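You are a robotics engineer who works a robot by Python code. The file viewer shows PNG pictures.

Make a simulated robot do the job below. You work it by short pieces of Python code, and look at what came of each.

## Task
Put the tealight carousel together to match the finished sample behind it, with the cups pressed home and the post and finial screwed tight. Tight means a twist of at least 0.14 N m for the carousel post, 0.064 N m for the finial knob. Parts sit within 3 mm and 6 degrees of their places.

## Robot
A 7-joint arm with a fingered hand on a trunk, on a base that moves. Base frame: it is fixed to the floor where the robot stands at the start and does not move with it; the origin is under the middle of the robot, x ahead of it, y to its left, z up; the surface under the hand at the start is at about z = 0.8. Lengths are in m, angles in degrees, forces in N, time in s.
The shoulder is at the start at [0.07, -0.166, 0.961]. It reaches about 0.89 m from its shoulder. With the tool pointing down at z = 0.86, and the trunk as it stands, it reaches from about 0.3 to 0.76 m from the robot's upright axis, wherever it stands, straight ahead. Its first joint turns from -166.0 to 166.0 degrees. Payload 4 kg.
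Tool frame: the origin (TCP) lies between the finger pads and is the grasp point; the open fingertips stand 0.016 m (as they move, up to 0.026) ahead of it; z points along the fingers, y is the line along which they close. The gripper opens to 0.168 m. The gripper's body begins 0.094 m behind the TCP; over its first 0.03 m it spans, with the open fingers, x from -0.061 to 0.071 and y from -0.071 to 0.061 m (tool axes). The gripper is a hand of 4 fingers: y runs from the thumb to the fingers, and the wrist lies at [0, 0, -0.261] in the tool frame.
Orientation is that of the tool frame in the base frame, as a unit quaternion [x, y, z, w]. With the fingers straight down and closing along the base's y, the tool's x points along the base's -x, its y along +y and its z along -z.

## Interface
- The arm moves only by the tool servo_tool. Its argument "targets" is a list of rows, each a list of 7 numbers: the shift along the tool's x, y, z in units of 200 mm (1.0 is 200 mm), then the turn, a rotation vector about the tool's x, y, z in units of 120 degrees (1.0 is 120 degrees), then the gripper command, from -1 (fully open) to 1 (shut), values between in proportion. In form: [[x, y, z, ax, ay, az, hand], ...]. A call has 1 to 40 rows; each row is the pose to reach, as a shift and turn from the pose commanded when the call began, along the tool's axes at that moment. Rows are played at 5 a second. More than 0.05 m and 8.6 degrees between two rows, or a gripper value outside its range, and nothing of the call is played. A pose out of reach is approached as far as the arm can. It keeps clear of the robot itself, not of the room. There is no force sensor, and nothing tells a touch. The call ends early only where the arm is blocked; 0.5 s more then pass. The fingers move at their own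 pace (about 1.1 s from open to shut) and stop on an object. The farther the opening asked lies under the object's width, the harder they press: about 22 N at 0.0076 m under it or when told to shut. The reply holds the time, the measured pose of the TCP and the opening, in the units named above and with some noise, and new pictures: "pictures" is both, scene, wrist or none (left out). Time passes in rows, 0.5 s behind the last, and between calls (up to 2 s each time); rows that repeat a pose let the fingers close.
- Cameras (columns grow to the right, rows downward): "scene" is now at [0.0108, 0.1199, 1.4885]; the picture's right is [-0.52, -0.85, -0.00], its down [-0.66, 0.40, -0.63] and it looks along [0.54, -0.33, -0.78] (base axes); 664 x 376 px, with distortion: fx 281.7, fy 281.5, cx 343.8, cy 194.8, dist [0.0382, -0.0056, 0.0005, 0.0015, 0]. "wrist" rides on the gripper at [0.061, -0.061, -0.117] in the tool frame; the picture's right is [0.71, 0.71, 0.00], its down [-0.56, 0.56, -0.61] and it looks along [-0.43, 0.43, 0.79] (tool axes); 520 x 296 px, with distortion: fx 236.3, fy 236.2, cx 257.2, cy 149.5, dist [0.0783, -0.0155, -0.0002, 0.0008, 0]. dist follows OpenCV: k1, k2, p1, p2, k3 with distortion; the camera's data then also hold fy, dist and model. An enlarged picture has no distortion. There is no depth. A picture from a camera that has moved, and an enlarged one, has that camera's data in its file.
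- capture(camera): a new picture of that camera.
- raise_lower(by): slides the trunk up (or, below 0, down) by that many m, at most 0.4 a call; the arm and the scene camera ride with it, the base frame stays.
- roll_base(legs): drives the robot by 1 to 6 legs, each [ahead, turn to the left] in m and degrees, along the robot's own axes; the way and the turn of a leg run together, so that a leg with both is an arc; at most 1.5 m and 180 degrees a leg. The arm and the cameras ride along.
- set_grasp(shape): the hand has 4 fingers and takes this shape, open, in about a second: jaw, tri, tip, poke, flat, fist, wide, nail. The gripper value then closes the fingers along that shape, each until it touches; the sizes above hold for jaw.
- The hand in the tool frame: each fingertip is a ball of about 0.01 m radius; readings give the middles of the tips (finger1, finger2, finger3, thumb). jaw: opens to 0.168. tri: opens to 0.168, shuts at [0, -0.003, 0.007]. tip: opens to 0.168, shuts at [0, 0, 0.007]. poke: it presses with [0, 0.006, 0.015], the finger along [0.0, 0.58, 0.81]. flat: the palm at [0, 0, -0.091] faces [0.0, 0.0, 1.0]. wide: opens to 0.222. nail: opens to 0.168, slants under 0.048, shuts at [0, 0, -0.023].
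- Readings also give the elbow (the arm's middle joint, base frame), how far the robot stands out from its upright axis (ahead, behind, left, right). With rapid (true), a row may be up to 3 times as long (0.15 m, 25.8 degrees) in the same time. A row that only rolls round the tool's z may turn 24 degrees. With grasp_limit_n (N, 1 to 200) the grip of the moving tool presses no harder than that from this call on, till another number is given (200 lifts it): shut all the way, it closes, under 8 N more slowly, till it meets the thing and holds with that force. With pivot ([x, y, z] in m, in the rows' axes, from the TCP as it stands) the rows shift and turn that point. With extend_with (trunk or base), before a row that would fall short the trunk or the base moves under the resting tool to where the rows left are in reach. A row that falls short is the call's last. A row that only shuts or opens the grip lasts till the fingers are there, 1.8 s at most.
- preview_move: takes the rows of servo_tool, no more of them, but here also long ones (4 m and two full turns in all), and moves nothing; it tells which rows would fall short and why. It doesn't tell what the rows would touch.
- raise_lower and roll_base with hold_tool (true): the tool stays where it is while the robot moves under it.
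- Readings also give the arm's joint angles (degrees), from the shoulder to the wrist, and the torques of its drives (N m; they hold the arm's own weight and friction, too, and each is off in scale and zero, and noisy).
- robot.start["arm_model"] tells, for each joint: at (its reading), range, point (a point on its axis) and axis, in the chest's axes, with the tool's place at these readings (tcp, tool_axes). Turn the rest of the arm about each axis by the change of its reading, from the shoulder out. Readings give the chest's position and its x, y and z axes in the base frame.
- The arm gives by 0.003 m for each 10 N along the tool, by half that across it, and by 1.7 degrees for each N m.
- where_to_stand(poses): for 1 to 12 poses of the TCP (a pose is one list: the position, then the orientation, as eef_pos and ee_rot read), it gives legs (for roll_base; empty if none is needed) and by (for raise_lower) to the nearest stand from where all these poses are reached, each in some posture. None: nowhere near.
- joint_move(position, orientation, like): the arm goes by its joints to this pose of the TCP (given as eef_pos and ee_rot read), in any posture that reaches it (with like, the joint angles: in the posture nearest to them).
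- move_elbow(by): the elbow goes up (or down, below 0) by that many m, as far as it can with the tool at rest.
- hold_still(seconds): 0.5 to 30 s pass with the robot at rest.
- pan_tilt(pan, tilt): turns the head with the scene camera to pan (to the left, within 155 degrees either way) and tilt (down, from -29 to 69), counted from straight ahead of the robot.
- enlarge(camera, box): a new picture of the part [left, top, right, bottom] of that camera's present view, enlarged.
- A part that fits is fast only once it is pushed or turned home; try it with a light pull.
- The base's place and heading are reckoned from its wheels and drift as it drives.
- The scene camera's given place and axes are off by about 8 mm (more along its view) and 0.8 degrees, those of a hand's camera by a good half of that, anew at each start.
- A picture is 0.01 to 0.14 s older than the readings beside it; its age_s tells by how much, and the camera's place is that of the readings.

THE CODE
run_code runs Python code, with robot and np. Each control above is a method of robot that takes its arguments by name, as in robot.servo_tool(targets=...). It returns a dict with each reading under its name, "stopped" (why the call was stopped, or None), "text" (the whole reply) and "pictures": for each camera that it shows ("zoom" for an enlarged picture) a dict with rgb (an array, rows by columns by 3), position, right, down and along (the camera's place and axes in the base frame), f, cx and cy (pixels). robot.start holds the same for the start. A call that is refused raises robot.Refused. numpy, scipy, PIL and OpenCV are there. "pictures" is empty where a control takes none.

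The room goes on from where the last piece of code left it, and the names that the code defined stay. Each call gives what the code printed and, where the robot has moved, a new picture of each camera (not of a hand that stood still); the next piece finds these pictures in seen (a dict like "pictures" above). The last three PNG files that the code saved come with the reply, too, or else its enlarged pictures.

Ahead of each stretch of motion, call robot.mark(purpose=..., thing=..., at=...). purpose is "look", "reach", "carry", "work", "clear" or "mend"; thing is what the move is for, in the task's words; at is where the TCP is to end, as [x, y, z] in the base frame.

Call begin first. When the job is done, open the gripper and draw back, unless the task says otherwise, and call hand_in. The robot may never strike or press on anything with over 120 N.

Request:
begin()

```text
The code runs in /workdir/runs/start0.
time: 0.0
eef_pos: [0.2866, -0.3274, 1.0811]
ee_rot: [0.0, 1.0, -0.001, 0.0]
finger_gap: 0.1677
shape: jaw
fingertips: [[0.0935, 0.0, 0.0078], [0.0002, 0.0923, 0.0068], [-0.093, -0.0005, 0.007], [-0.0004, -0.0929, 0.0067]]
joint angles: [86.6, -42.9, -10.3, 100.1, -26.2, 90.2, -107.5]
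joint torques: [0.1, 0.23, -4.91, -9.7, -0.03, 0.0, 0.03]
elbow: [0.0627, -0.1552, 1.3064]
trunk travel left (down, up): [-0.525, 0.065]
robot x, y, heading: [-0.0013, -0.0019, -0.1]
stands out: [0.39, 0.255, 0.267, 0.432]
chest position: [-0.0003, -0.0004, 1.04]
chest axes: [[1.0, 0.0, 0.0], [0.0, 1.0, 0.0001], [0.0, -0.0001, 1.0]]
head pan, tilt: [-31.3, 50.8]
at 0 s; pictures: scene, wrist
```

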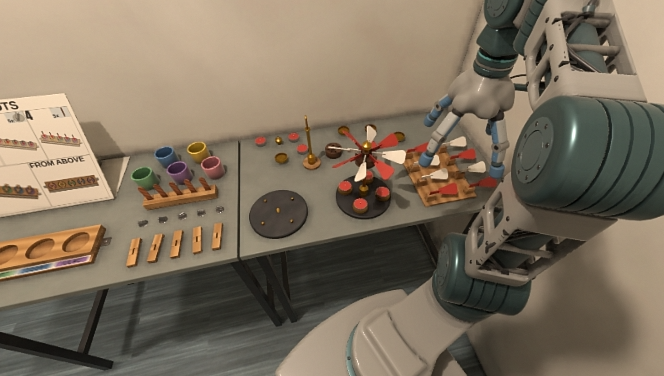

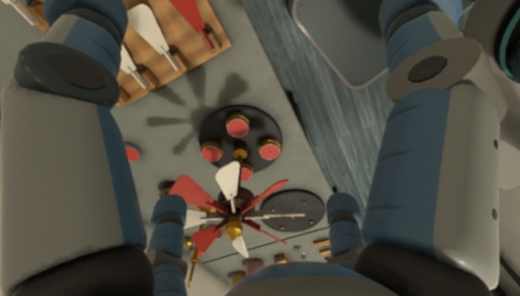

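```python
import json
print({k:v for k,v in robot.start.items() if k not in('pictures','text')})
for k,v in robot.start['pictures'].items():
    print(k,{a:b for a,b in v.items() if a!='rgb'})
r=robot.enlarge(camera='scene',box=[235,100,375,250])
print({a:b for a,b in r['pictures']['zoom'].items() if a!='rgb'}, r['pictures']['zoom']['rgb'].shape)
r=robot.enlarge(camera='scene',box=[320,110,430,230])
r=robot.enlarge(camera='scene',box=[390,110,520,220])
```

```text
{'stopped': None, 'time': 0.0, 'eef_pos': [0.2866, -0.3274, 1.0811], 'ee_rot': [0.0, 1.0, -0.001, 0.0], 'finger_gap': 0.1677, 'shape': 'jaw', 'fingertips': [[0.0935, 0.0, 0.0078], [0.0002, 0.0923, 0.0068], [-0.093, -0.0005, 0.007], [-0.0004, -0.0929, 0.0067]], 'joint angles': [86.6, -42.9, -10.3, 100.1, -26.2, 90.2, -107.5], 'joint torques': [0.1, 0.23, -4.91, -9.7, -0.03, 0.0, 0.03], 'elbow': [0.0627, -0.1552, 1.3064], 'trunk travel left (down, up)': [-0.525, 0.065], 'robot x, y, heading': [-0.0013, -0.0019, -0.1], 'stands out': [0.39, 0.255, 0.267, 0.432], 'chest position': [-0.0003, -0.0004, 1.04], 'chest axes': [[1.0, 0.0, 0.0], [0.0, 1.0, 0.0001], [0.0, -0.0001, 1.0]], 'head pan, tilt': [-31.3, 50.8], 'arm_model': {'at': [86.62, -42.95, -10.32, 100.15, -26.16, 90.17, -107.5], 'range': [[-164.0, 164.0], [-135.0, 135.0], [-84.0, 118.0], [2.0, 147.0], [-84.0, 84.0], [-115.0, 115.0], [-172.0, 172.0]], 'point': [[0.06, 0.0001, -0.1597], [0.0698, -0.1657, -0.0797], [0.0698, -0.1656, 0.0001], [0.0614, -0.1576, 0.2645], [0.2143, -0.3036, 0.3011], [0.2858, -0.3261, 0.3014], [0.2857, -0.3262, 0.2314]], 'axis': [[0.0, -0.0001, -1.0], [0.0, -0.0001, -1.0], [0.6905, 0.7233, -0.0001], [0.6905, 0.7233, -0.0001], [0.0022, -0.0022, -1.0], [0.3008, 0.9537, -0.0014], [-0.0006, -0.0013, -1.0]], 'slides': [False, False, False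, False, False, False, False], 'tcp': [0.2856, -0.3264, 0.0406], 'tool_axes': [[-1.0, 0.0001, 0.0006], [0.0001, 1.0, -0.0013], [-0.0006, -0.0013, -1.0]]}}
scene {'position': array([0.0108, 0.1199, 1.4885]), 'right': array([-5.196e-01, -8.544e-01, -1.000e-04]), 'down': array([-0.6624,  0.4029, -0.6316]), 'along': array([ 0.5397, -0.3282, -0.7753]), 'f': 281.7, 'cx': 343.8, 'cy': 194.8, 'fy': 281.5, 'dist': array([ 0.0382, -0.0056,  0.0005,  0.0015,  0.    ]), 'model': 'radial', 'age_s': 0.024}
wrist {'position': array([ 0.2251, -0.3873,  1.1977]), 'right': array([-0.7067,  0.7075, -0.002 ]), 'down': array([0.5576, 0.5588, 0.6139]), 'along': array([ 0.4354,  0.4327, -0.7894]), 'f': 236.3, 'cx': 257.2, 'cy': 149.5, 'fy': 236.2, 'dist': array([ 0.0783, -0.0155, -0.0002,  0.0008,  0.    ]), 'model': 'radial', 'age_s': 0.028}
{'position': array([0.0108, 0.1199, 1.4885]), 'right': array([-5.196e-01, -8.544e-01, -1.000e-04]), 'down': array([-0.6624,  0.4029, -0.6316]), 'along': array([ 0.5397, -0.3282, -0.7753]), 'f': 709.3, 'cx': 429.1, 'cy': 237.8, 'age_s': 0.024} (377, 664, 3)
at 0 s; pictures: 002_zoom.png, 003_zoom.png, 004_zoom.png
```

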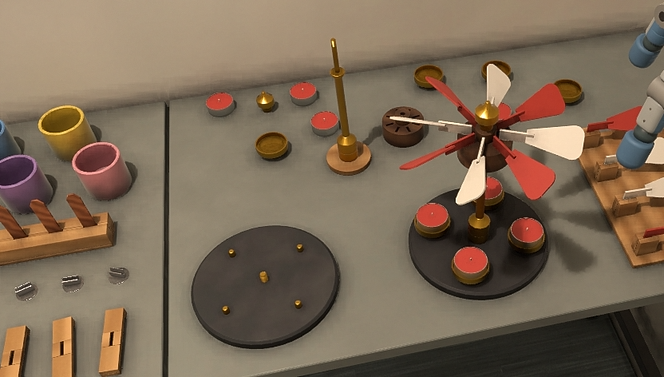

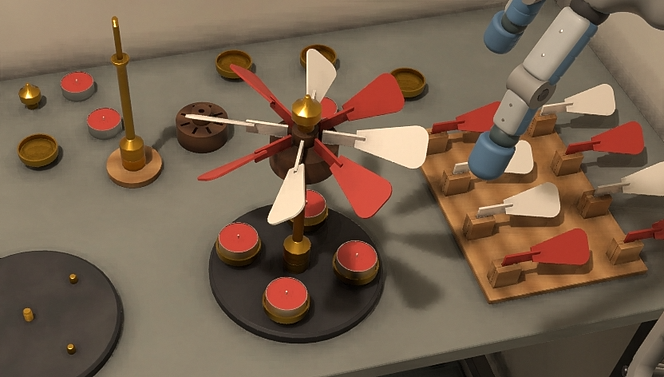

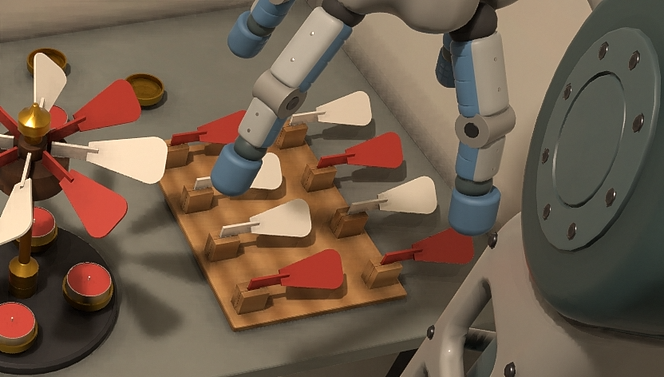

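```python
from PIL import Image
import cv2
Z={}
def zoom(name,box,cam='scene',save=True):
    r=robot.enlarge(camera=cam,box=box)
    p=r['pictures']['zoom']; Z[name]=p
    return p
zoom('a',[245,180,335,240])
zoom('b',[250,110,350,175])
zoom('c',[325,115,415,185])
```

```text
at 0 s; pictures: 005_zoom.png, 006_zoom.png, 007_zoom.png
```

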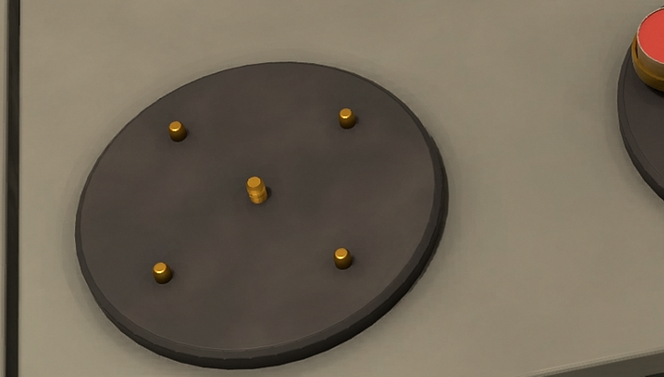

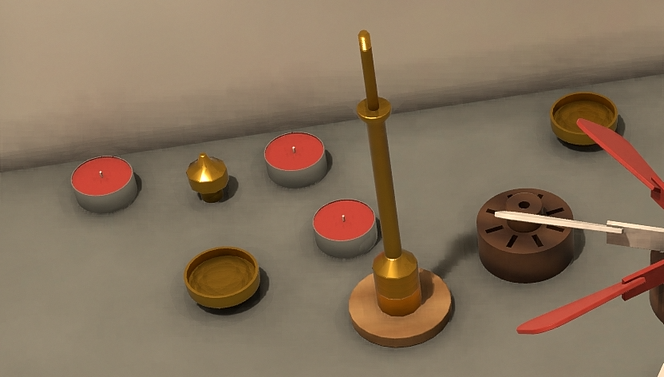

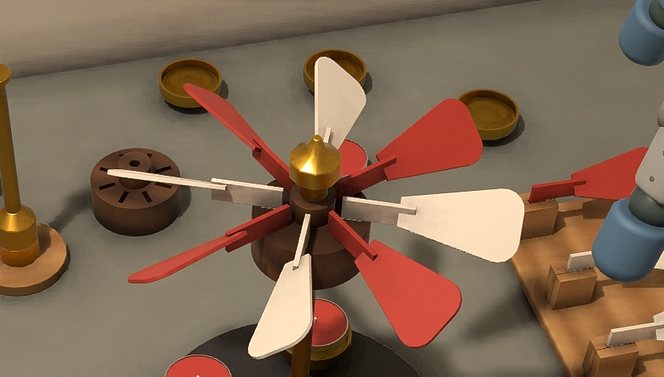

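```python
zoom('d',[400,140,500,210])
zoom('e',[310,135,360,163])
zoom('f',[325,165,405,225])
```

```text
at 0 s; pictures: 008_zoom.png, 009_zoom.png, 010_zoom.png
```

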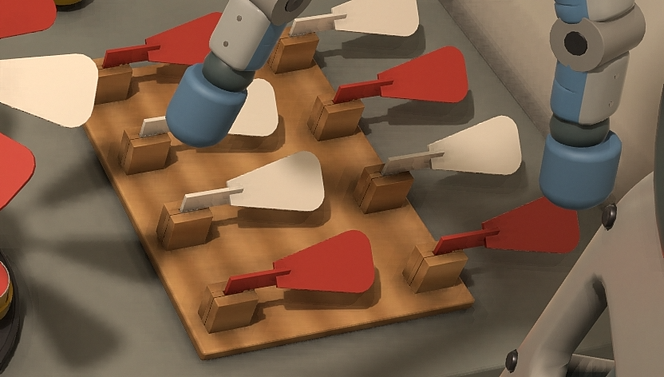

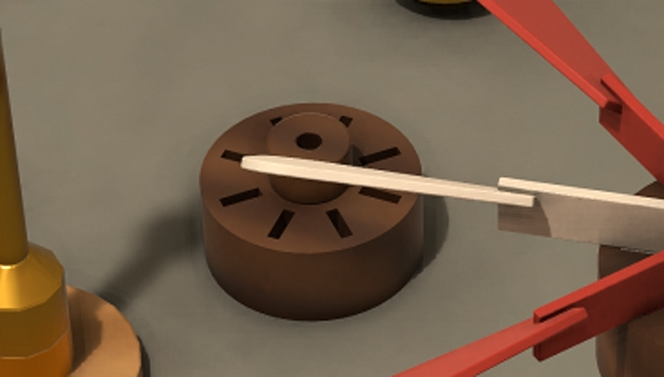

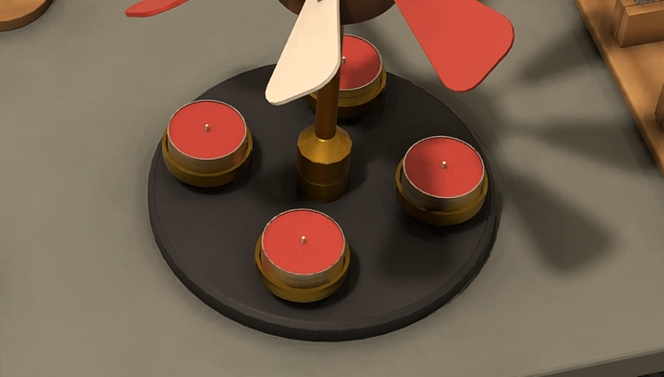

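```python
zoom('w1',[100,0,260,110],'wrist')
zoom('w2',[150,150,330,270],'wrist')
zoom('w3',[180,90,310,190],'wrist')
```

```text
at 0 s; pictures: 011_zoom.png, 012_zoom.png, 013_zoom.png
```

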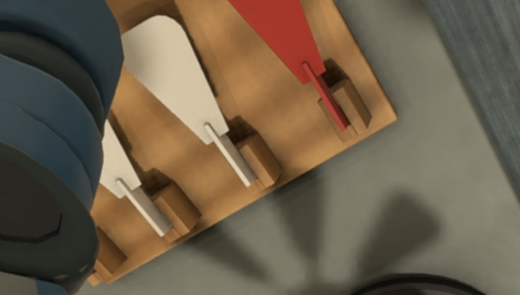

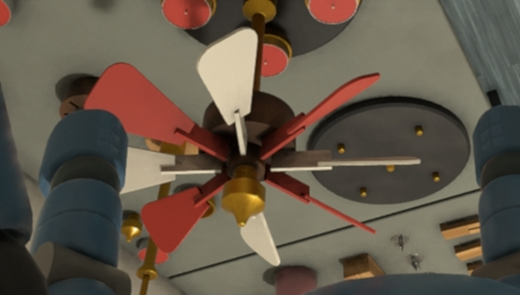

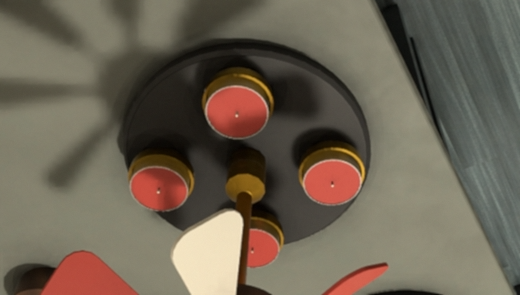

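```python
from scipy.spatial.transform import Rotation as Rot
np.set_printoptions(precision=4,suppress=True,linewidth=150)
def ray(p,u,v):
    f=p['f']; fy=p.get('fy',f)
    if 'dist' in p:
        K=np.array([[f,0,p['cx']],[0,fy,p['cy']],[0,0,1.]])
        x,y=cv2.undistortPoints(np.array([[[u,v]]],float),K,np.array(p['dist'],float))[0,0]
    else:
        x,y=(u-p['cx'])/f,(v-p['cy'])/fy
    d=np.array(p['right'])*x+np.array(p['down'])*y+np.array(p['along'])
    return np.array(p['position'],float),d/np.linalg.norm(d)
def onz(p,u,v,z):
    o,d=ray(p,u,v); return o+d*(z-o[2])/d[2]
def proj(p,P):
    P=np.atleast_2d(P)-np.array(p['position'])
    c=np.stack([P@p['right'],P@p['down'],P@p['along']],1)
    x=c[:,0]/c[:,2]; y=c[:,1]/c[:,2]
    if 'dist' in p:
        k1,k2,p1,p2,k3=p['dist']; r2=x*x+y*y; s=1+k1*r2+k2*r2**2+k3*r2**3
        x,y=x*s+2*p1*x*y+p2*(r2+2*x*x), y*s+p1*(r2+2*y*y)+2*p2*x*y
    return np.stack([p['f']*x+p['cx'],p.get('fy',p['f'])*y+p['cy']],1)
def tri(obs):
    A=np.zeros((3,3));b=np.zeros(3);R=[]
    for p,u,v in obs:
        o,d=ray(p,u,v); M=np.eye(3)-np.outer(d,d); A+=M;b+=M@o;R.append((o,M))
    X=np.linalg.solve(A,b)
    return X,[round(float(np.linalg.norm(M@(X-o))),4) for o,M in R]
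print('wick front',tri([(Z['f'],303,238),(Z['w3'],332,182)]))
print('wick right',tri([(Z['f'],444,163),(Z['w3'],237,115)]))
print('wick left?',tri([(Z['f'],207,126),(Z['w3'],253,250)]))
print('wick back',tri([(Z['f'],344,59),(Z['w3'],159,190)]))
print('finial tip',tri([(Z['c'],316,137),(Z['w2'],242,225)]))
for n,a,b in [('stud',(254,183),(392,168)),('peg1',(176,127),(364,194)),('peg2',(346,114),(342,149)),('peg3',(341,253),(419,131)),('peg4',(160,268),(437,178))]:
    print(n,tri([(Z['a'],*a),(Z['w2'],*b)]))
print('board corner',tri([(Z['d'],202,352),(Z['w1'],397,119)]))
for n,uv in dict(t1=(104,194),fin=(211,192),t2=(296,169),t3=(346,237),cup1=(223,286),post=(402,312),hub=(527,250),cup2=(585,127)).items():
    print(n,onz(Z['b'],*uv,0.8))
for n,uv in dict(cup3=(337,82),cup4=(489,122),t4=(345,170)).items():
    print(n,onz(Z['c'],*uv,0.8))
```

```text
wick front (array([ 0.4055, -0.1757,  0.8488]), [0.0005, 0.0005])
wick right (array([ 0.4066, -0.2545,  0.8536]), [0.0008, 0.0008])
wick left? (array([ 0.4833, -0.1722,  0.8517]), [0.0009, 0.0009])
wick back (array([ 0.4844, -0.2515,  0.8541]), [0.0004, 0.0004])
finial tip (array([ 0.4459, -0.2124,  1.0301]), [0.002, 0.002])
stud (array([0.5193, 0.0327, 0.8307]), [0.0024, 0.0024])
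peg1 (array([0.5725, 0.0509, 0.8267]), [0.0022, 0.0022])
peg2 (array([ 0.5379, -0.0214,  0.8265]), [0.0022, 0.0022])
peg3 (array([0.4683, 0.0135, 0.8238]), [0.0021, 0.0021])
peg4 (array([0.502 , 0.0862, 0.8245]), [0.0025, 0.0025])
board corner (array([ 0.3187, -0.3467,  0.8208]), [0.0025, 0.0025])
t1 [ 0.8583 -0.0364  0.8   ]
fin [ 0.8246 -0.0954  0.8   ]
t2 [ 0.817  -0.1513  0.8   ]
t3 [ 0.7415 -0.1503  0.8   ]
cup1 [ 0.7407 -0.0675  0.8   ]
post [ 0.6646 -0.1498  0.8   ]
hub [ 0.6728 -0.2406  0.8   ]
cup2 [ 0.7564 -0.3333  0.8   ]
cup3 [ 0.7107 -0.4282  0.8   ]
cup4 [ 0.6189 -0.4938  0.8   ]
t4 [ 0.63   -0.3787  0.8   ]
at 0 s; pictures: none, as the robot has not moved
```

```python
S0=robot.start['pictures']['scene']; W0=robot.start['pictures']['wrist']
Image.fromarray(S0['rgb']).resize((1328,752),Image.LANCZOS).save('s0.png')
zoom('g',[230,190,560,376])
Image.fromarray(Z['g']['rgb']).save('g.png')
zoom('h',[410,20,560,190])
Image.fromarray(Z['h']['rgb']).save('h.png')
for uv in [(0,305),(240,257),(350,232),(480,206),(240,140),(470,108),(490,160)]:
    print(uv,onz(S0,*uv,0.81))
for uv in [(276,376),(300,340),(340,310),(400,291)]:
    print(uv,onz(S0,*uv,0.3),onz(S0,*uv,0.2))
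print(robot.start['text'])
```

```text
(0, 305) [0.6149 0.6734 0.81  ]
(240, 257) [0.4449 0.1744 0.81  ]
(350, 232) [ 0.3591 -0.1122  0.81  ]
(480, 206) [ 0.2356 -0.4916  0.81  ]
(240, 140) [0.9032 0.0234 0.81  ]
(470, 108) [ 0.6067 -0.8454  0.81  ]
(490, 160) [ 0.3552 -0.6727  0.81  ]
(276, 376) [0.2572 0.2512 0.3   ] [0.278  0.2623 0.2   ]
(300, 340) [0.316  0.1299 0.3   ] [0.3416 0.1308 0.2   ]
(340, 310) [ 0.3304 -0.056   0.3   ] [ 0.3573 -0.0708  0.2   ]
(400, 291) [ 0.2654 -0.3131  0.3   ] [ 0.2869 -0.3496  0.2   ]
time: 0.0
eef_pos: [0.2866, -0.3274, 1.0811]
ee_rot: [0.0, 1.0, -0.001, 0.0]
finger_gap: 0.1677
shape: jaw
fingertips: [[0.0935, 0.0, 0.0078], [0.0002, 0.0923, 0.0068], [-0.093, -0.0005, 0.007], [-0.0004, -0.0929, 0.0067]]
joint angles: [86.6, -42.9, -10.3, 100.1, -26.2, 90.2, -107.5]
joint torques: [0.1, 0.23, -4.91, -9.7, -0.03, 0.0, 0.03]
elbow: [0.0627, -0.1552, 1.3064]
trunk travel left (down, up): [-0.525, 0.065]
robot x, y, heading: [-0.0013, -0.0019, -0.1]
stands out: [0.39, 0.255, 0.267, 0.432]
chest position: [-0.0003, -0.0004, 1.04]
chest axes: [[1.0, 0.0, 0.0], [0.0, 1.0, 0.0001], [0.0, -0.0001, 1.0]]
head pan, tilt: [-31.3, 50.8]
at 0 s; pictures: s0.png, g.png, h.png
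```

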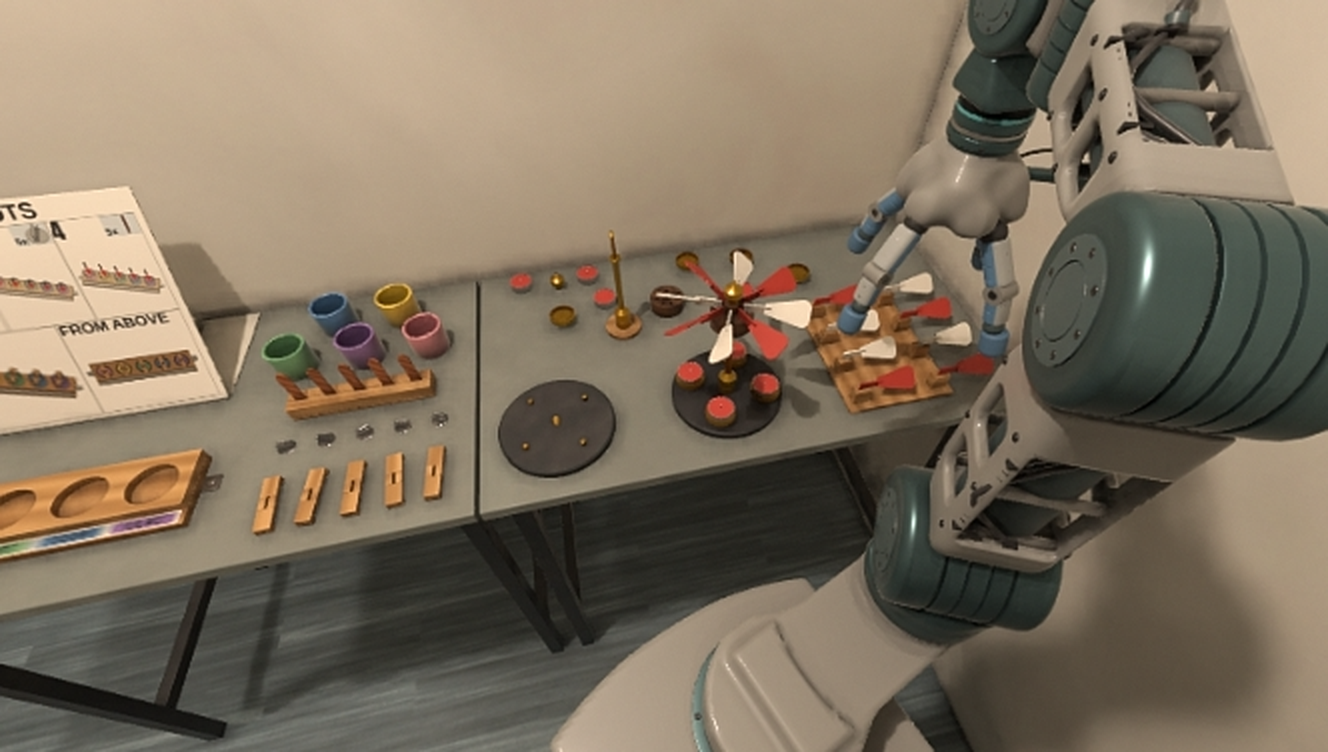

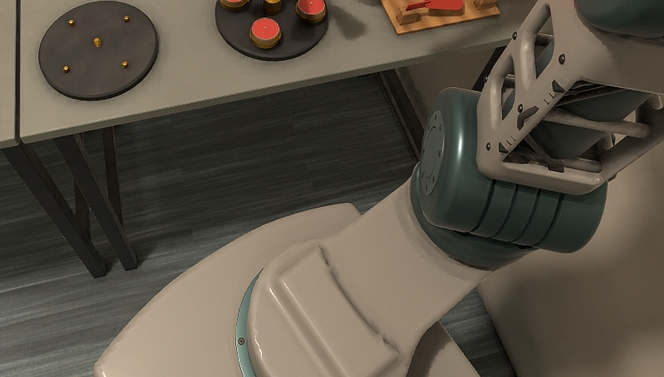

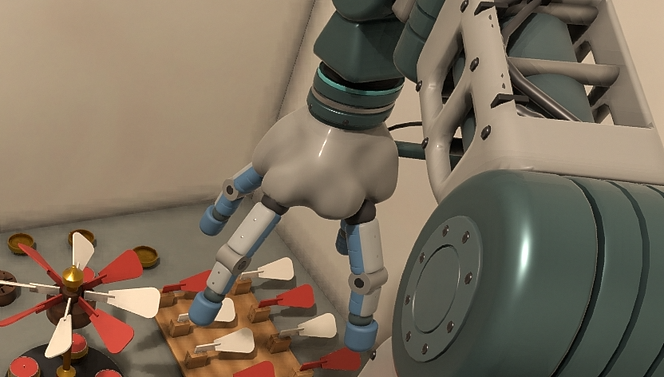

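```python
R0=Rot.from_quat([0,1,0,0])
def Ry(yaw): return Rot.from_euler('z',yaw,degrees=True)*R0
def pose(p,yaw): return list(map(float,p))+list(map(float,Ry(yaw).as_quat()))
for n,uv in dict(t1=(104,194),fin=(211,192),t2=(296,169),t3=(346,237),cup1=(223,286),post=(402,312),hub=(527,250),cup2=(585,127),e1=(0,172),e2=(330,115),e3=(660,73)).items():
    P=onz(Z['b'],*uv,0.805); print(n,P,P[:2]@[0.951,-0.309],P[:2]@[0.309,0.951])
pts=[(0.85,-0.035,0.82),(0.82,-0.095,0.82),(0.75,-0.33,0.82),(0.615,-0.49,0.82),(0.52,0.033,0.83),(0.52,0.033,1.08),(0.33,-0.37,0.85),(0.3,-0.48,0.85),(0.665,-0.15,1.0)]
r=robot.where_to_stand(poses=[pose(p,0) for p in pts]); print(r)
for p in pts:
    r=robot.where_to_stand(poses=[pose(p,0)]); print(p,r['text'])
def row(cur_p,cur_R,p,R,g):
    d=cur_R.inv().apply(np.array(p)-cur_p)/0.2
    a=np.degrees((cur_R.inv()*R).as_rotvec())/120
    return [*map(float,d),*map(float,a),float(g)]
cp=np.array(robot.start['eef_pos']); cR=Rot.from_quat(robot.start['ee_rot'])
r=robot.preview_move(targets=[row(cp,cR,(0.5,0,1.1),Ry(0),0),row(cp,cR,(0.735,-0.067,0.82),Ry(0),0),row(cp,cR,(0.85,-0.035,0.82),Ry(0),0)]); print(r)
```

```text
t1 [ 0.8521 -0.0352  0.805 ] 0.821238887117053 0.2297982334510572
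fin [ 0.8187 -0.0938  0.805 ] 0.8075776449852903 0.16373097623816668
t2 [ 0.8111 -0.1494  0.805 ] 0.8175413230676584 0.10860481271269001
t3 [ 0.7362 -0.1484  0.805 ] 0.7460116219513213 0.08640064711555637
cup1 [ 0.7354 -0.0661  0.805 ] 0.7198040573472286 0.1643747058020958
post [ 0.6598 -0.1478  0.805 ] 0.6731746973219381 0.06333543021757627
hub [ 0.668  -0.2379  0.805 ] 0.7087759685833989 -0.01987776585979221
cup2 [ 0.751 -0.33   0.805] 0.8161659875483758 -0.08178396387206062
e1 [0.9071 0.014  0.805 ] 0.8582856708010741 0.2936304335459355
e2 [ 0.8496 -0.192   0.805 ] 0.8673328766760917 0.07996775085513011
e3 [ 0.774  -0.4038  0.805 ] 0.8607960500196795 -0.14481635891442068
{'stopped': None, 'text': 'legs: [[0.0, -26.6], [0.1677, 0.0], [0.0, 86.6]]\nby: 0.0', 'legs': [[0.0, -26.6], [0.1677, 0.0], [0.0, 86.6]], 'by': 0.0, 'pictures': {}}
(0.85, -0.035, 0.82) legs: [[0.0, -26.6], [0.1677, 0.0], [0.0, 86.6]]
by: 0.0
(0.82, -0.095, 0.82) legs: [[0.0, -26.6], [0.1677, 0.0], [0.0, 86.6]]
by: 0.0
(0.75, -0.33, 0.82) legs: [[0.0, -26.6], [0.3354, 0.0], [0.0, 26.6]]
by: -0.2
(0.615, -0.49, 0.82) legs: [[0.0, -71.6], [0.2372, 0.0], [0.0, 71.6]]
by: 0.0
(0.52, 0.033, 0.83) legs: []
by: 0.0
(0.52, 0.033, 1.08) legs: [[0.0, 26.6], [0.1677, 0.0], [0.0, -26.6]]
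by: 0.0
(0.33, -0.37, 0.85) legs: []
by: 0.0
(0.3, -0.48, 0.85) legs: []
by: 0.0
(0.665, -0.15, 1.0) legs: [[0.15, 0.0], [0.0, 15.0]]
by: 0.0
{'stopped': None, 'text': "would fall short: row 3 (row 3: the arm can't take that pose from this posture; short by 0.074 m and 0.0 degrees; no clear posture reaches the last pose from here; it does with the base 0.1 m ahead and 0.0 to the left; it does with the tool turned by [0.0, -30.0, 0.0] degrees about the base axes; with extend_with the robot looks for a place from which the rows are in reach)\nfingertips at the last pose, as now bent (base frame): [[0.756, -0.034, 0.813], [0.849, 0.059, 0.813], [0.942, -0.034, 0.813], [0.849, -0.127, 0.813]]", 'would fall short': "row 3 (row 3: the arm can't take that pose from this posture; short by 0.074 m and 0.0 degrees; no clear posture reaches the last pose from here; it does with the base 0.1 m ahead and 0.0 to the left; it does with the tool turned by [0.0, -30.0, 0.0] degrees about the base axes; with extend_with the robot looks for a place from which the rows are in reach)", 'fingertips at the last pose, as now bent (base frame)': [[0.756, -0.034, 0.813], [0.849, 0.059, 0.813], [0.942, -0.034, 0.813], [0.849, -0.127, 0.813]], 'pictures': {}}
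at 0 s; pictures: scene, wrist
```

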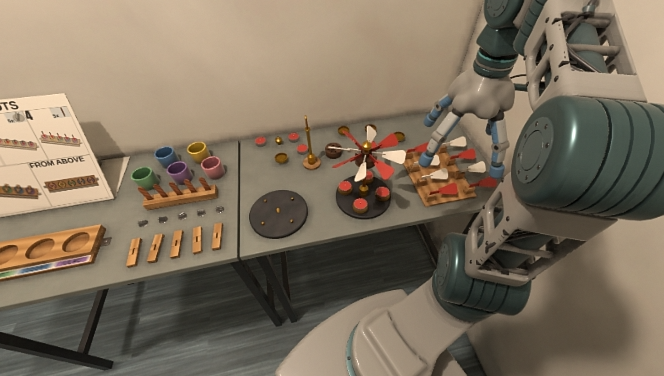

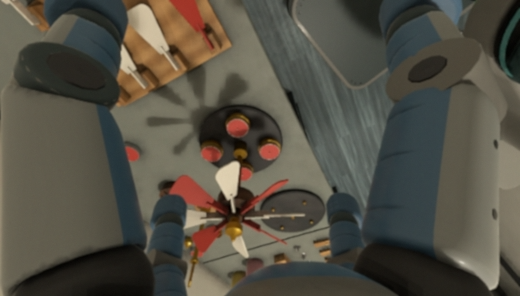

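```python
zoom('i',[430,0,520,130]); zoom('j',[430,290,530,376]); zoom('k',[60,120,260,200])
```

```text
at 0 s; pictures: 028_zoom.png, 029_zoom.png, 030_zoom.png
```

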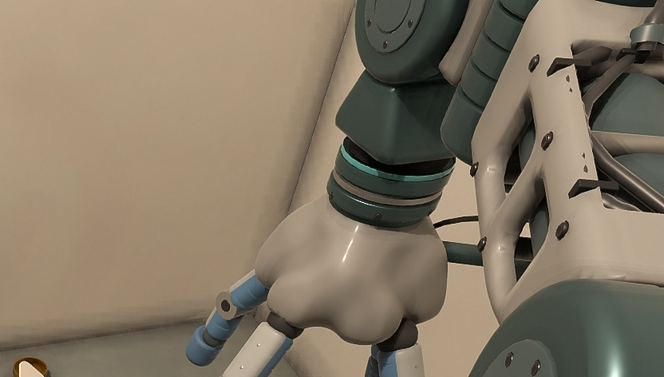

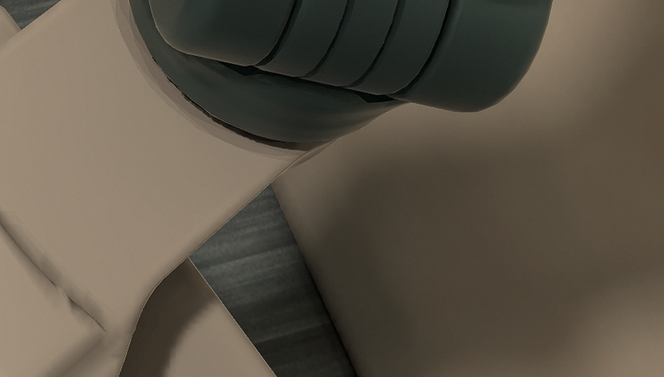

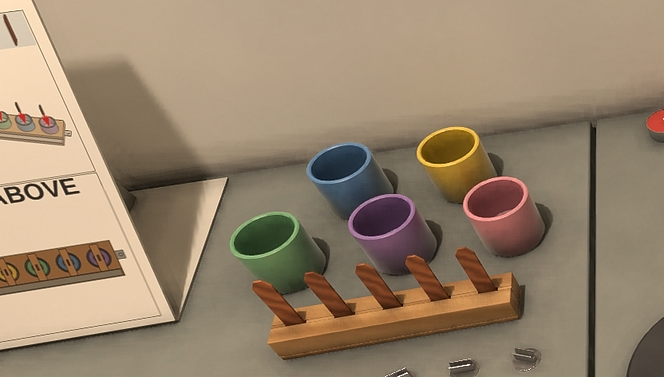

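```python
nn=np.array([0.951,-0.309]); tt=np.array([0.309,0.951])
for uv in [(272,186),(356,375)]:
    P=onz(Z['j'],*uv,0.0); print(P,P[:2]@nn,P[:2]@tt)
tw=P[:2]@tt
for uv in [(355,10),(290,205),(320,115)]:
    o,d=ray(Z['i'],*uv); 
    for tw in(-0.6,-0.62,-0.64,-0.66):
        s=(tw-o[:2]@tt)/(d[:2]@tt); P=o+s*d; print(tw,P,P[:2]@nn)
for uv in [(130,190),(228,177),(400,149),(590,122)]:
    P=onz(Z['k'],*uv,0.805); print(P,P[:2]@nn,P[:2]@tt)
for uv in [(0,347),(190,320)]:
    P=onz(Z['i'],*uv,0.805); print(P,P[:2]@nn,P[:2]@tt)
for uv in [(585,187),(573,258),(438,160),(202,352),(473,303),(88,120)]:
    P=onz(Z['d'],*uv,0.82); print(P,P[:2]@nn,P[:2]@tt)
```

```text
[ 0.0123 -0.568  -0.    ] 0.18723329795577176 -0.5363857177651146
[-0.1586 -0.5078  0.    ] 0.006063637412531605 -0.5319098601325606
-0.6 [ 0.7221 -0.8655  1.1433] 0.9541382374325442
-0.62 [ 0.7419 -0.893   1.1336] 0.9814861148136478
-0.64 [ 0.7617 -0.9205  1.124 ] 1.0088339921947513
-0.66 [ 0.7816 -0.948   1.1144] 1.036181869575855
-0.6 [ 0.7246 -0.8664  0.9059] 0.9568155842160074
-0.62 [ 0.7445 -0.8939  0.8896] 0.9842381058188634
-0.64 [ 0.7644 -0.9214  0.8734] 1.0116606274217197
-0.66 [ 0.7843 -0.9488  0.8571] 1.0390831490245755
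-0.6 [ 0.7233 -0.8659  1.0258] 0.9554633779684143
-0.62 [ 0.7432 -0.8934  1.0129] 0.9828482001654169
-0.64 [ 0.7631 -0.9209  1.    ] 1.0102330223624192
-0.66 [ 0.7829 -0.9484  0.9871] 1.0376178445594217
[1.0478 0.4588 0.805 ] 0.8546643778937365 0.7600623112229643
[1.0173 0.3721 0.805 ] 0.8524502002221909 0.6682174003734636
[0.9703 0.213  0.805 ] 0.8569260337338522 0.502420074590769
[0.909 0.029 0.805] 0.8554928760718858 0.3085104387382345
[ 0.7765 -0.4222  0.805 ] 0.8689504521753177 -0.16156065265481553
[ 0.6905 -0.6823  0.805 ] 0.8675136344588052 -0.4354949307203597
[ 0.2911 -0.6282  0.82  ] 0.47095610125929516 -0.5074242457446133
[ 0.2566 -0.5767  0.82  ] 0.42225867521712274 -0.4690990326070928
[ 0.3531 -0.5697  0.82  ] 0.5118464564103028 -0.4326963486021395
[ 0.3164 -0.3474  0.82  ] 0.4082878361851292 -0.23261084649781502
[ 0.2633 -0.5015  0.82  ] 0.40531054365801944 -0.39555921812748046
[ 0.4916 -0.409   0.82  ] 0.5938699594888943 -0.23711038378209148
at 0 s; pictures: none, as the robot has not moved
```

```python
AM=robot.start['arm_model']
Q0=np.array(AM['at']); PT=np.array(AM['point']); AX=np.array(AM['axis']); AX/=np.linalg.norm(AX,axis=1)[:,None]
RNG=np.array(AM['range'])
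def fk(q,chest=(0,0,1.04),Rc=np.eye(3)):
    R=np.eye(3); t=np.zeros(3); pts=[];axs=[]
    for i in range(7):
        p=R@PT[i]+t; a=R@AX[i]; pts.append(p); axs.append(a)
        Ri=Rot.from_rotvec(a*np.radians(q[i]-Q0[i])).as_matrix()
        R=Ri@R; t=Ri@(t-p)+p
    tcp=R@np.array(AM['tcp'])+t; Rt=R@np.array(AM['tool_axes']).T
    c=np.array(chest)
    return np.array(pts)@Rc.T+c,np.array(axs)@Rc.T,Rc@tcp+c,Rc@Rt
pts,axs,tcp,Rt=fk(Q0)
print(pts,tcp)
p=zoom('arm',[400,0,664,376])
print(p['rgb'].shape)
def big(p,s=2): return cv2.resize(p['rgb'],None,fx=s,fy=s,interpolation=cv2.INTER_CUBIC)
def draw(im,p,P,col=(0,255,0),s=2,closed=False):
    uv=(proj(p,P)+0.5)*s-0.5
    cv2.polylines(im,[np.round(uv*16).astype(np.int32)],closed,col,1,cv2.LINE_AA,4)
def dot(im,p,P,col=(0,255,0),s=2,r=3):
    for uv in (proj(p,P)+0.5)*s-0.5:
        cv2.circle(im,tuple(np.round(uv*16).astype(int)),r*16,col,1,cv2.LINE_AA,4)
def circ(c,r,ax=(0,0,1),n=60):
    ax=np.array(ax,float); ax/=np.linalg.norm(ax); u=np.cross(ax,[1,0,0] if abs(ax[0])<0.9 else [0,1,0]); u/=np.linalg.norm(u); v=np.cross(ax,u)
    a=np.linspace(0,2*np.pi,n+1)
    return np.array(c)+r*(np.outer(np.cos(a),u)+np.outer(np.sin(a),v))
p=zoom('arm',[400,0,600,170]); im=big(p)
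draw(im,p,np.vstack([pts,tcp])); dot(im,p,pts)
for i in(4,):
    for h in(-0.05,0,0.05): draw(im,p,circ(pts[i]+axs[i]*h,0.04,axs[i]),(255,0,0))
for h in(-0.04,0.04): draw(im,p,circ(pts[5]+axs[5]*h,0.04,axs[5]),(255,255,0))
for h,r in((0.094,0.057),(0.125,0.057),(0.16,0.035)): draw(im,p,circ(tcp+[0,0,h],r),(0,255,255))
tips=np.array(robot.start['fingertips'])@Rt.T+robot.start['eef_pos']; dot(im,p,tips,(255,0,255))
Image.fromarray(im).save('o.png')
```

```text
[[ 0.06    0.0001  0.8803]
 [ 0.0698 -0.1657  0.9603]
 [ 0.0698 -0.1656  1.0401]
 [ 0.0614 -0.1576  1.3045]
 [ 0.2143 -0.3036  1.3411]
 [ 0.2858 -0.3261  1.3414]
 [ 0.2857 -0.3262  1.2714]] [ 0.2856 -0.3264  1.0806]
(377, 664, 3)
at 0 s; pictures: o.png
```

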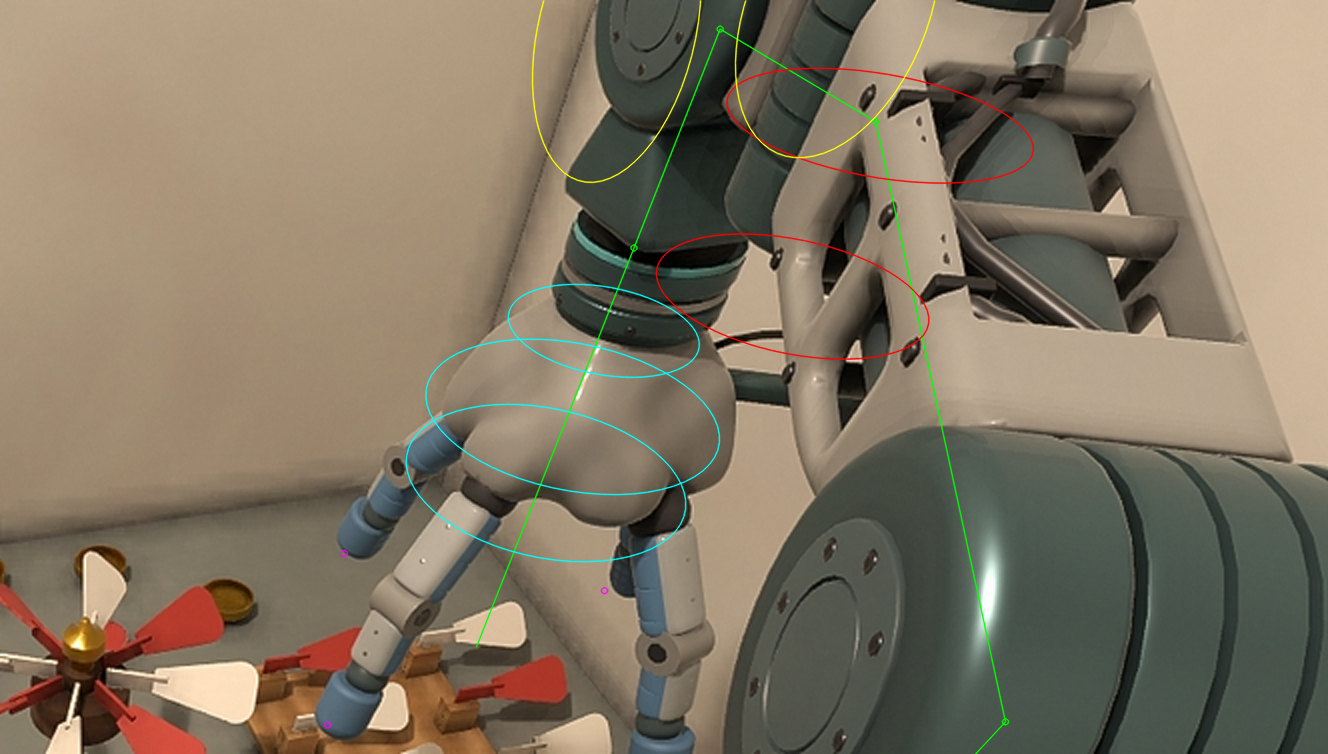

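```python
p=zoom('sh',[330,200,600,376]); im=big(p)
draw(im,p,np.vstack([pts,tcp])); dot(im,p,pts)
for h in(-0.06,0.06): draw(im,p,circ(pts[2]+axs[2]*h,0.05,axs[2]),(255,255,0))
for h in(0,-0.04): draw(im,p,circ(pts[1]+[0,0,h],0.06),(255,0,0))
draw(im,p,circ(pts[0]+[0,0,0.05],0.08),(0,255,255))
Image.fromarray(im).save('o.png')
print('white blade tip',tri([(Z['c'],109,172),(Z['w2'],268,262)]))
print('white blade front',tri([(Z['c'],257,355),(Z['w2'],419,161)]))
print('red',tri([(Z['c'],129,279),(Z['w2'],374,232)]))
print('post top',tri([(Z['b'],365,33),(Z['w2'],140,295)]))
o,d=ray(Z['b'],365,33); B=onz(Z['b'],402,312,0.812); s=(B[:2]-o[:2])@d[:2]/(d[:2]@d[:2]); print(B,o+s*d)
for uv in [(524,215),(435,345),(470,110),(185,86),(109,172),(129,279),(250,355)]:
    P=onz(Z['c'],*uv,0.99); print(P,np.linalg.norm(P[:2]-[0.446,-0.2124]))
```

```text
white blade tip (array([ 0.5092, -0.1369,  0.9968]), [0.0015, 0.0015])
white blade front (array([ 0.3797, -0.1393,  0.9862]), [0.0016, 0.0016])
red (array([ 0.4412, -0.1099,  0.994 ]), [0.0032, 0.0032])
post top (array([ 0.659 , -0.1463,  0.9832]), [0.0143, 0.0143])
[ 0.6532 -0.1451  0.812 ] [ 0.6538 -0.1436  1.0048]
[ 0.3881 -0.2958  0.99  ] 0.10149116082971486
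[ 0.3429 -0.2085  0.99  ] 0.10319786623679207
[ 0.4636 -0.3221  0.99  ] 0.1110609645037524
[ 0.5559 -0.2077  0.99  ] 0.10997543663746306
[ 0.5181 -0.1413  0.99  ] 0.1013089138752393
[ 0.449 -0.113  0.99 ] 0.09947958081988874
[ 0.3805 -0.1352  0.99  ] 0.10127737130425613
at 0 s; pictures: o.png
```

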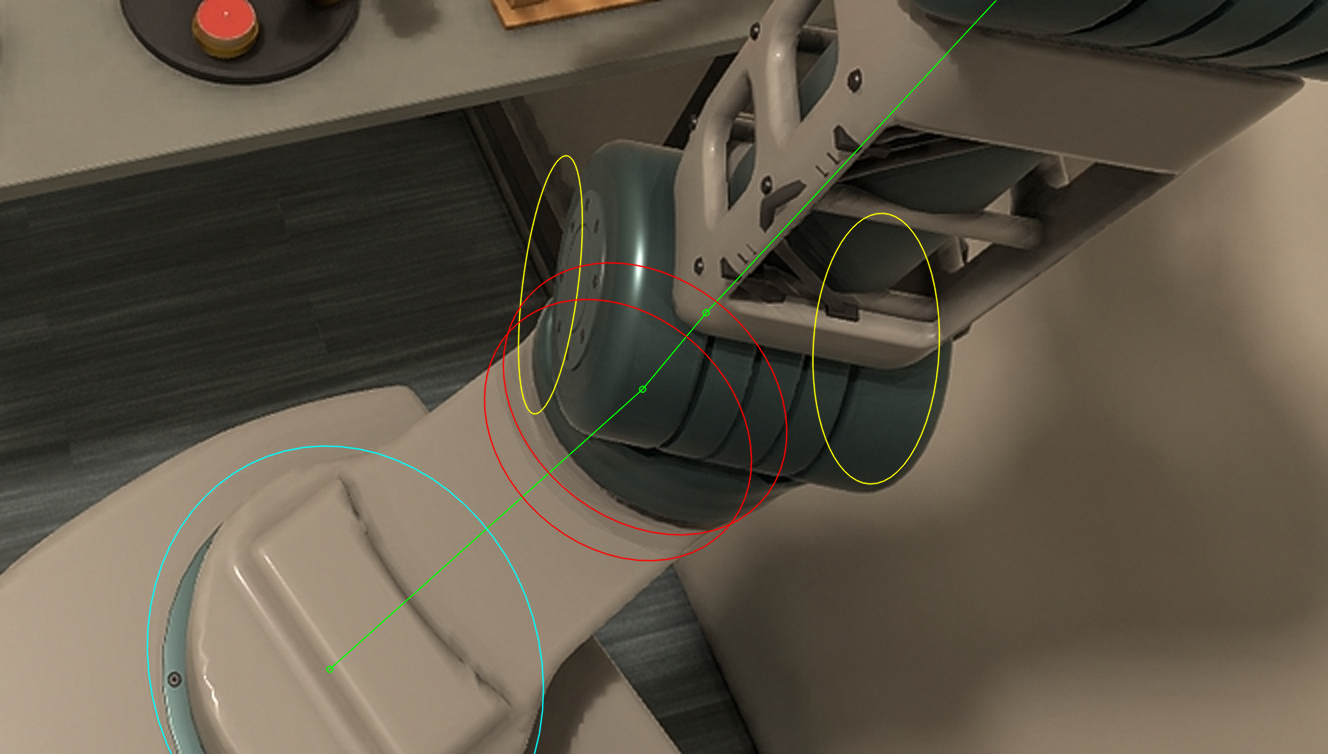

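```python
for i in range(4):
    r=robot.capture(camera='wrist'); p=r['pictures']['wrist']
    print(p['position'],p['right'],p['along'],p['age_s'])
print({k:v for k,v in r.items() if k!='pictures'})
for i in range(3):
    r=robot.capture(camera='scene'); p=r['pictures']['scene']
    print(p['position'],p['right'],p['along'])
print([m for m in dir(robot) if not m.startswith('_')])
print(Z['w1']['position'],Z['w1']['f'],Z['w1']['rgb'].shape)
```

```text
[ 0.2251 -0.3873  1.1977] [-0.7067  0.7075 -0.002 ] [ 0.4354  0.4327 -0.7894] 0.028
[ 0.2251 -0.3873  1.1977] [-0.7067  0.7075 -0.002 ] [ 0.4354  0.4327 -0.7894] 0.028
[ 0.2251 -0.3873  1.1977] [-0.7067  0.7075 -0.002 ] [ 0.4354  0.4327 -0.7894] 0.028
[ 0.2251 -0.3873  1.1977] [-0.7067  0.7075 -0.002 ] [ 0.4354  0.4327 -0.7894] 0.028
{'stopped': None, 'text': 'taken', 'taken': ''}
[0.0108 0.1199 1.4885] [-0.5196 -0.8544 -0.0001] [ 0.5397 -0.3282 -0.7753]
[0.0108 0.1199 1.4885] [-0.5196 -0.8544 -0.0001] [ 0.5397 -0.3282 -0.7753]
[0.0108 0.1199 1.4885] [-0.5196 -0.8544 -0.0001] [ 0.5397 -0.3282 -0.7753]
['Refused', 'start']
[ 0.2251 -0.3873  1.1977] 651.2 (295, 520, 3)
at 0 s; pictures: none, as the robot has not moved
```

```python
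from scipy.optimize import least_squares
def Rz(a): return Rot.from_euler('z',a,degrees=True)
NDIR=-18.0
def Rlean(yaw,lean,ldir=NDIR):
    # tool pointing down, tips leaning toward the azimuth ldir
    ax=np.array([np.sin(np.radians(ldir)),-np.cos(np.radians(ldir)),0])
    return Rot.from_rotvec(ax*np.radians(lean))*Ry(yaw)
def ik(p,R,q0,chest,hd,w=1e-3,fix1=None):
    Rc=Rz(hd).as_matrix()
    def f(q):
        _,_,t,Rt=fk(q,chest,Rc)
        e=[*(t-p)*100,*(Rot.from_matrix(Rt)*R.inv()).as_rotvec()*20,*(q-q0)*w]
        if fix1 is not None: e.append((q[0]-fix1)*0.05)
        return np.array(e)
    s=least_squares(f,np.clip(q0,RNG[:,0]+1,RNG[:,1]-1),bounds=(RNG[:,0],RNG[:,1]))
    return s.x,np.linalg.norm(s.fun[:3])*10
SAMPLE=np.array([0.446,-0.2124])
def clear(q,chest,hd):
    pts,axs,t,Rt=fk(q,chest,Rz(hd).as_matrix())
    segs=[(pts[1]-[0,0,0.06],pts[2],0.075),(pts[2],pts[3],0.075),(pts[3],pts[4],0.06),(pts[4],pts[5],0.055)]
    obs={'sample':np.vstack([circ([*SAMPLE,1.0],0.105),circ([*SAMPLE,1.0],0.06),[[*SAMPLE,1.03]]]),'post':np.array([[0.654,-0.145,1.005]]),'mine':circ([0.519,0.033,1.0],0.105)}
    out={}
    for k,O in obs.items():
        m=9
        for a,b,r in segs:
            s=np.clip((O-a)@(b-a)/((b-a)@(b-a)),0,1); m=min(m,(np.linalg.norm(O-a-np.outer(s,b-a),axis=1)-r).min())
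        out[k]=round(float(m),3)
    return out
print(Rlean(0,10).apply([0,0,1]))
ch=(0.085,0.012,1.105); hd=20
q=Q0.copy()
for n,p,yaw,lean in [('plate',(0.519,0.033,0.84),27,0),('cup1',(0.733,-0.066,0.825),27,0),('t1',(0.85,-0.035,0.825),27,11),('cup2',(0.751,-0.33,0.825),27,11),('cup3',(0.706,-0.424,0.825),27,11),('cup4',(0.615,-0.49,0.825),27,0),('t4',(0.625,-0.375,0.825),27,0),('hub',(0.665,-0.237,0.83),27,0),('post',(0.654,-0.145,0.95),27,0),('top',(0.519,0.033,1.07),27,0),('bl1',(0.33,-0.38,0.86),-18,0),('bl2',(0.44,-0.56,0.86),-18,0),('bl3',(0.28,-0.52,0.86),-18,0)]:
    for qs in (Q0,np.array([50,0,30,60,0,90,-100.])):
        q,e=ik(np.array(p),Rlean(yaw,lean),qs,ch,hd)
        print(n,np.round(q),round(e,1),clear(q,ch,hd))
```

```text
[ 0.1651 -0.0537 -0.9848]
plate [ 72. -77.  23. 128.  -0.  29. -92.] 0.0 {'sample': 0.052, 'post': 0.188, 'mine': 0.091}
plate [  42.  -37.   13.  146.   -0.   22. -101.] 0.0 {'sample': 0.057, 'post': 0.188, 'mine': 0.052}
cup1 [  62.  -44.   51.   79.   -0.   50. -115.] 0.0 {'sample': 0.045, 'post': 0.083, 'mine': 0.097}
cup1 [  44.  -21.   46.   89.   -0.   45. -121.] 0.0 {'sample': 0.054, 'post': 0.083, 'mine': 0.057}
t1 [  48.  -31.   63.   57.    6.   49. -118.] 0.0 {'sample': 0.05, 'post': 0.126, 'mine': 0.063}
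t1 [  37.  -17.   59.   64.    5.   46. -121.] 0.0 {'sample': 0.065, 'post': 0.133, 'mine': 0.044}
cup2 [  73.  -28.   61.   61.   -2.   47. -141.] 0.0 {'sample': 0.053, 'post': 0.125, 'mine': 0.127}
cup2 [  57.   -6.   58.   67.   -3.   44. -145.] 0.0 {'sample': 0.045, 'post': 0.125, 'mine': 0.084}
cup3 [  77.  -21.   65.   52.   -5.   52. -148.] 0.0 {'sample': 0.059, 'post': 0.196, 'mine': 0.14}
cup3 [  62.   -1.   62.   58.   -7.   49. -153.] 0.0 {'sample': 0.045, 'post': 0.191, 'mine': 0.098}
cup4 [  78.  -13.   72.   37.   -0.   70. -162.] 0.0 {'sample': 0.054, 'post': 0.24, 'mine': 0.141}
cup4 [  68.   -1.   71.   41.   -0.   69. -165.] 0.0 {'sample': 0.049, 'post': 0.231, 'mine': 0.115}
t4 [  84.  -32.   54.   72.   -0.   53. -149.] 0.0 {'sample': 0.071, 'post': 0.188, 'mine': 0.16}
t4 [  65.   -6.   51.   80.    0.   50. -156.] 0.0 {'sample': 0.046, 'post': 0.185, 'mine': 0.105}
hub [  78.  -41.   47.   85.   -0.   48. -133.] 0.0 {'sample': 0.06, 'post': 0.071, 'mine': 0.142}
hub [  57.  -14.   42.   94.   -0.   43. -140.] 0.0 {'sample': 0.045, 'post': 0.071, 'mine': 0.086}
post [  73.  -47.   27.   94.   -0.   60. -123.] 0.0 {'sample': 0.054, 'post': 0.151, 'mine': 0.128}
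post [  52.  -19.   20.  103.   -0.   57. -130.] 0.0 {'sample': 0.047, 'post': 0.151, 'mine': 0.074}
top [ 62. -66. -10. 114.  -0.  75. -93.] 0.0 {'sample': 0.045, 'post': 0.32, 'mine': 0.098}
top [  37.  -29.  -22.  125.   -0.   77. -104.] 0.0 {'sample': 0.065, 'post': 0.302, 'mine': 0.044}
bl1 [ 112.  -40.   20.  126.    0.   34. -124.] 0.0 {'sample': 0.101, 'post': 0.362, 'mine': 0.237}
bl1 [  77.   13.   17.  132.    0.   32. -142.] 0.0 {'sample': 0.06, 'post': 0.35, 'mine': 0.141}
bl2 [  98.  -19.   55.   63.    0.   62. -131.] 0.0 {'sample': 0.101, 'post': 0.375, 'mine': 0.199}
bl2 [  75.   11.   54.   66.    0.   60. -138.] 0.0 {'sample': 0.056, 'post': 0.335, 'mine': 0.134}
bl3 [ 116.  -27.   37.   97.    0.   46. -140.] 0.0 {'sample': 0.15, 'post': 0.454, 'mine': 0.247}
bl3 [  81.   21.   36.   99.    0.   45. -154.] 0.0 {'sample': 0.066, 'post': 0.359, 'mine': 0.151}
at 0 s; pictures: none, as the robot has not moved
```

```python
def hires(cam,box=None,s=6.0):
    W,H=(664,376) if cam=='scene' else (520,296)
    base=S0 if cam=='scene' else W0
    if box is None: box=[0,0,W,H]
    tw,th=W/s,H/s
    nx=max(1,int(np.ceil((box[2]-box[0]-tw)/(tw*0.85)))+1); ny=max(1,int(np.ceil((box[3]-box[1]-th)/(th*0.85)))+1)
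    xs=np.linspace(box[0],box[2]-tw,nx) if nx>1 else [np.clip((box[0]+box[2]-tw)/2,0,W-tw)]
    ys=np.linspace(box[1],box[3]-th,ny) if ny>1 else [np.clip((box[1]+box[3]-th)/2,0,H-th)]
    T=[robot.enlarge(camera=cam,box=[float(x),float(y),float(min(W,x+tw)),float(min(H,y+th))])['pictures']['zoom'] for y in ys for x in xs]
    F=float(np.median([t['f'] for t in T]))
    ext=np.array([[-t['cx']/t['f'],-t['cy']/t['f'],(t['rgb'].shape[1]-1-t['cx'])/t['f'],(t['rgb'].shape[0]-1-t['cy'])/t['f']] for t in T])
    x0,y0,x1,y1=ext[:,0].min(),ext[:,1].min(),ext[:,2].max(),ext[:,3].max()
    w,h=int((x1-x0)*F)+1,int((y1-y0)*F)+1
    acc=np.zeros((h,w,3),np.float32); wt=np.zeros((h,w),np.float32)
    for t in T:
        k=F/t['f']; M=np.array([[k,0,-x0*F-k*t['cx']],[0,k,-y0*F-k*t['cy']]])
        hh,ww=t['rgb'].shape[:2]
        m=np.minimum(np.minimum(np.arange(hh),np.arange(hh)[::-1])[:,None],np.minimum(np.arange(ww),np.arange(ww)[::-1])[None,:]).astype(np.float32); m=np.clip(m,0,20)+1e-3
        mm=cv2.warpAffine(m,M,(w,h),flags=cv2.INTER_LINEAR)
        acc+=cv2.warpAffine(t['rgb'].astype(np.float32),M,(w,h),flags=cv2.INTER_CUBIC,borderMode=cv2.BORDER_REPLICATE)*mm[...,None]; wt+=mm
    out={k:T[0][k] for k in('position','right','down','along')}
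    out.update(rgb=np.clip(acc/np.maximum(wt,1e-6)[...,None],0,255).astype(np.uint8),f=F,cx=-x0*F,cy=-y0*F,cam=cam)
    return out
import time
t0=time.time()
V={}
V['s0']=hires('scene',[240,100,520,245]); V['w0']=hires('wrist',[110,0,350,280],4)
print(time.time()-t0,V['s0']['rgb'].shape,V['w0']['rgb'].shape)
Image.fromarray(V['s0']['rgb']).save('s0.png')
robot.mark(purpose='reach',thing='cup (stand from which all parts are reached)',at=[0.465,-0.195,1.143])
r=robot.raise_lower(by=0.062); print(r['text'])
r=robot.roll_base(legs=[[0.086,20]]); print(r['text'])
LAST=r
```

```text
10.465089797973633 (872, 1673, 3) (1105, 958, 3)
time: 1.3
eef_pos: [0.2855, -0.3264, 1.1441]
ee_rot: [0.0, 1.0, 0.0, 0.0]
finger_gap: 0.1677
shape: jaw
fingertips: [[0.0935, 0.0, 0.0078], [0.0002, 0.0923, 0.0068], [-0.093, -0.0005, 0.007], [-0.0004, -0.0929, 0.0067]]
joint angles: [86.7, -43.2, -10.3, 100.2, -25.7, 90.1, -107.8]
joint torques: [0.18, -0.01, -4.89, -10.0, -0.06, 0.12, 0.0]
elbow: [0.0606, -0.1568, 1.3679]
trunk travel left (down, up): [-0.587, 0.003]
robot x, y, heading: [-0.0013, -0.0019, -0.1]
stands out: [0.39, 0.255, 0.267, 0.432]
chest position: [-0.0005, -0.0008, 1.103]
chest axes: [[1.0, 0.0, 0.0], [0.0, 1.0, 0.0001], [0.0, -0.0001, 1.0]]
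head pan, tilt: [-31.3, 50.8]
time: 3.2
eef_pos: [0.463, -0.1954, 1.1437]
ee_rot: [-0.172, 0.985, -0.001, -0.001]
finger_gap: 0.1677
shape: jaw
fingertips: [[0.0935, 0.0, 0.0078], [0.0002, 0.0923, 0.0068], [-0.093, -0.0005, 0.007], [-0.0004, -0.0929, 0.0067]]
joint angles: [86.6, -43.1, -10.4, 100.2, -25.7, 90.2, -107.8]
joint torques: [0.17, 0.14, -5.12, -9.38, -0.05, -0.05, 0.01]
elbow: [0.1939, -0.1118, 1.3666]
trunk travel left (down, up): [-0.587, 0.003]
robot x, y, heading: [0.0816, 0.0135, 19.7]
stands out: [0.39, 0.263, 0.267, 0.432]
chest position: [0.0834, 0.0153, 1.1029]
chest axes: [[0.9408, 0.3391, 0.0001], [-0.3391, 0.9408, 0.0001], [-0.0001, -0.0002, 1.0]]
head pan, tilt: [-31.3, 50.8]
at 3 s; pictures: scene, wrist, s0.png
```

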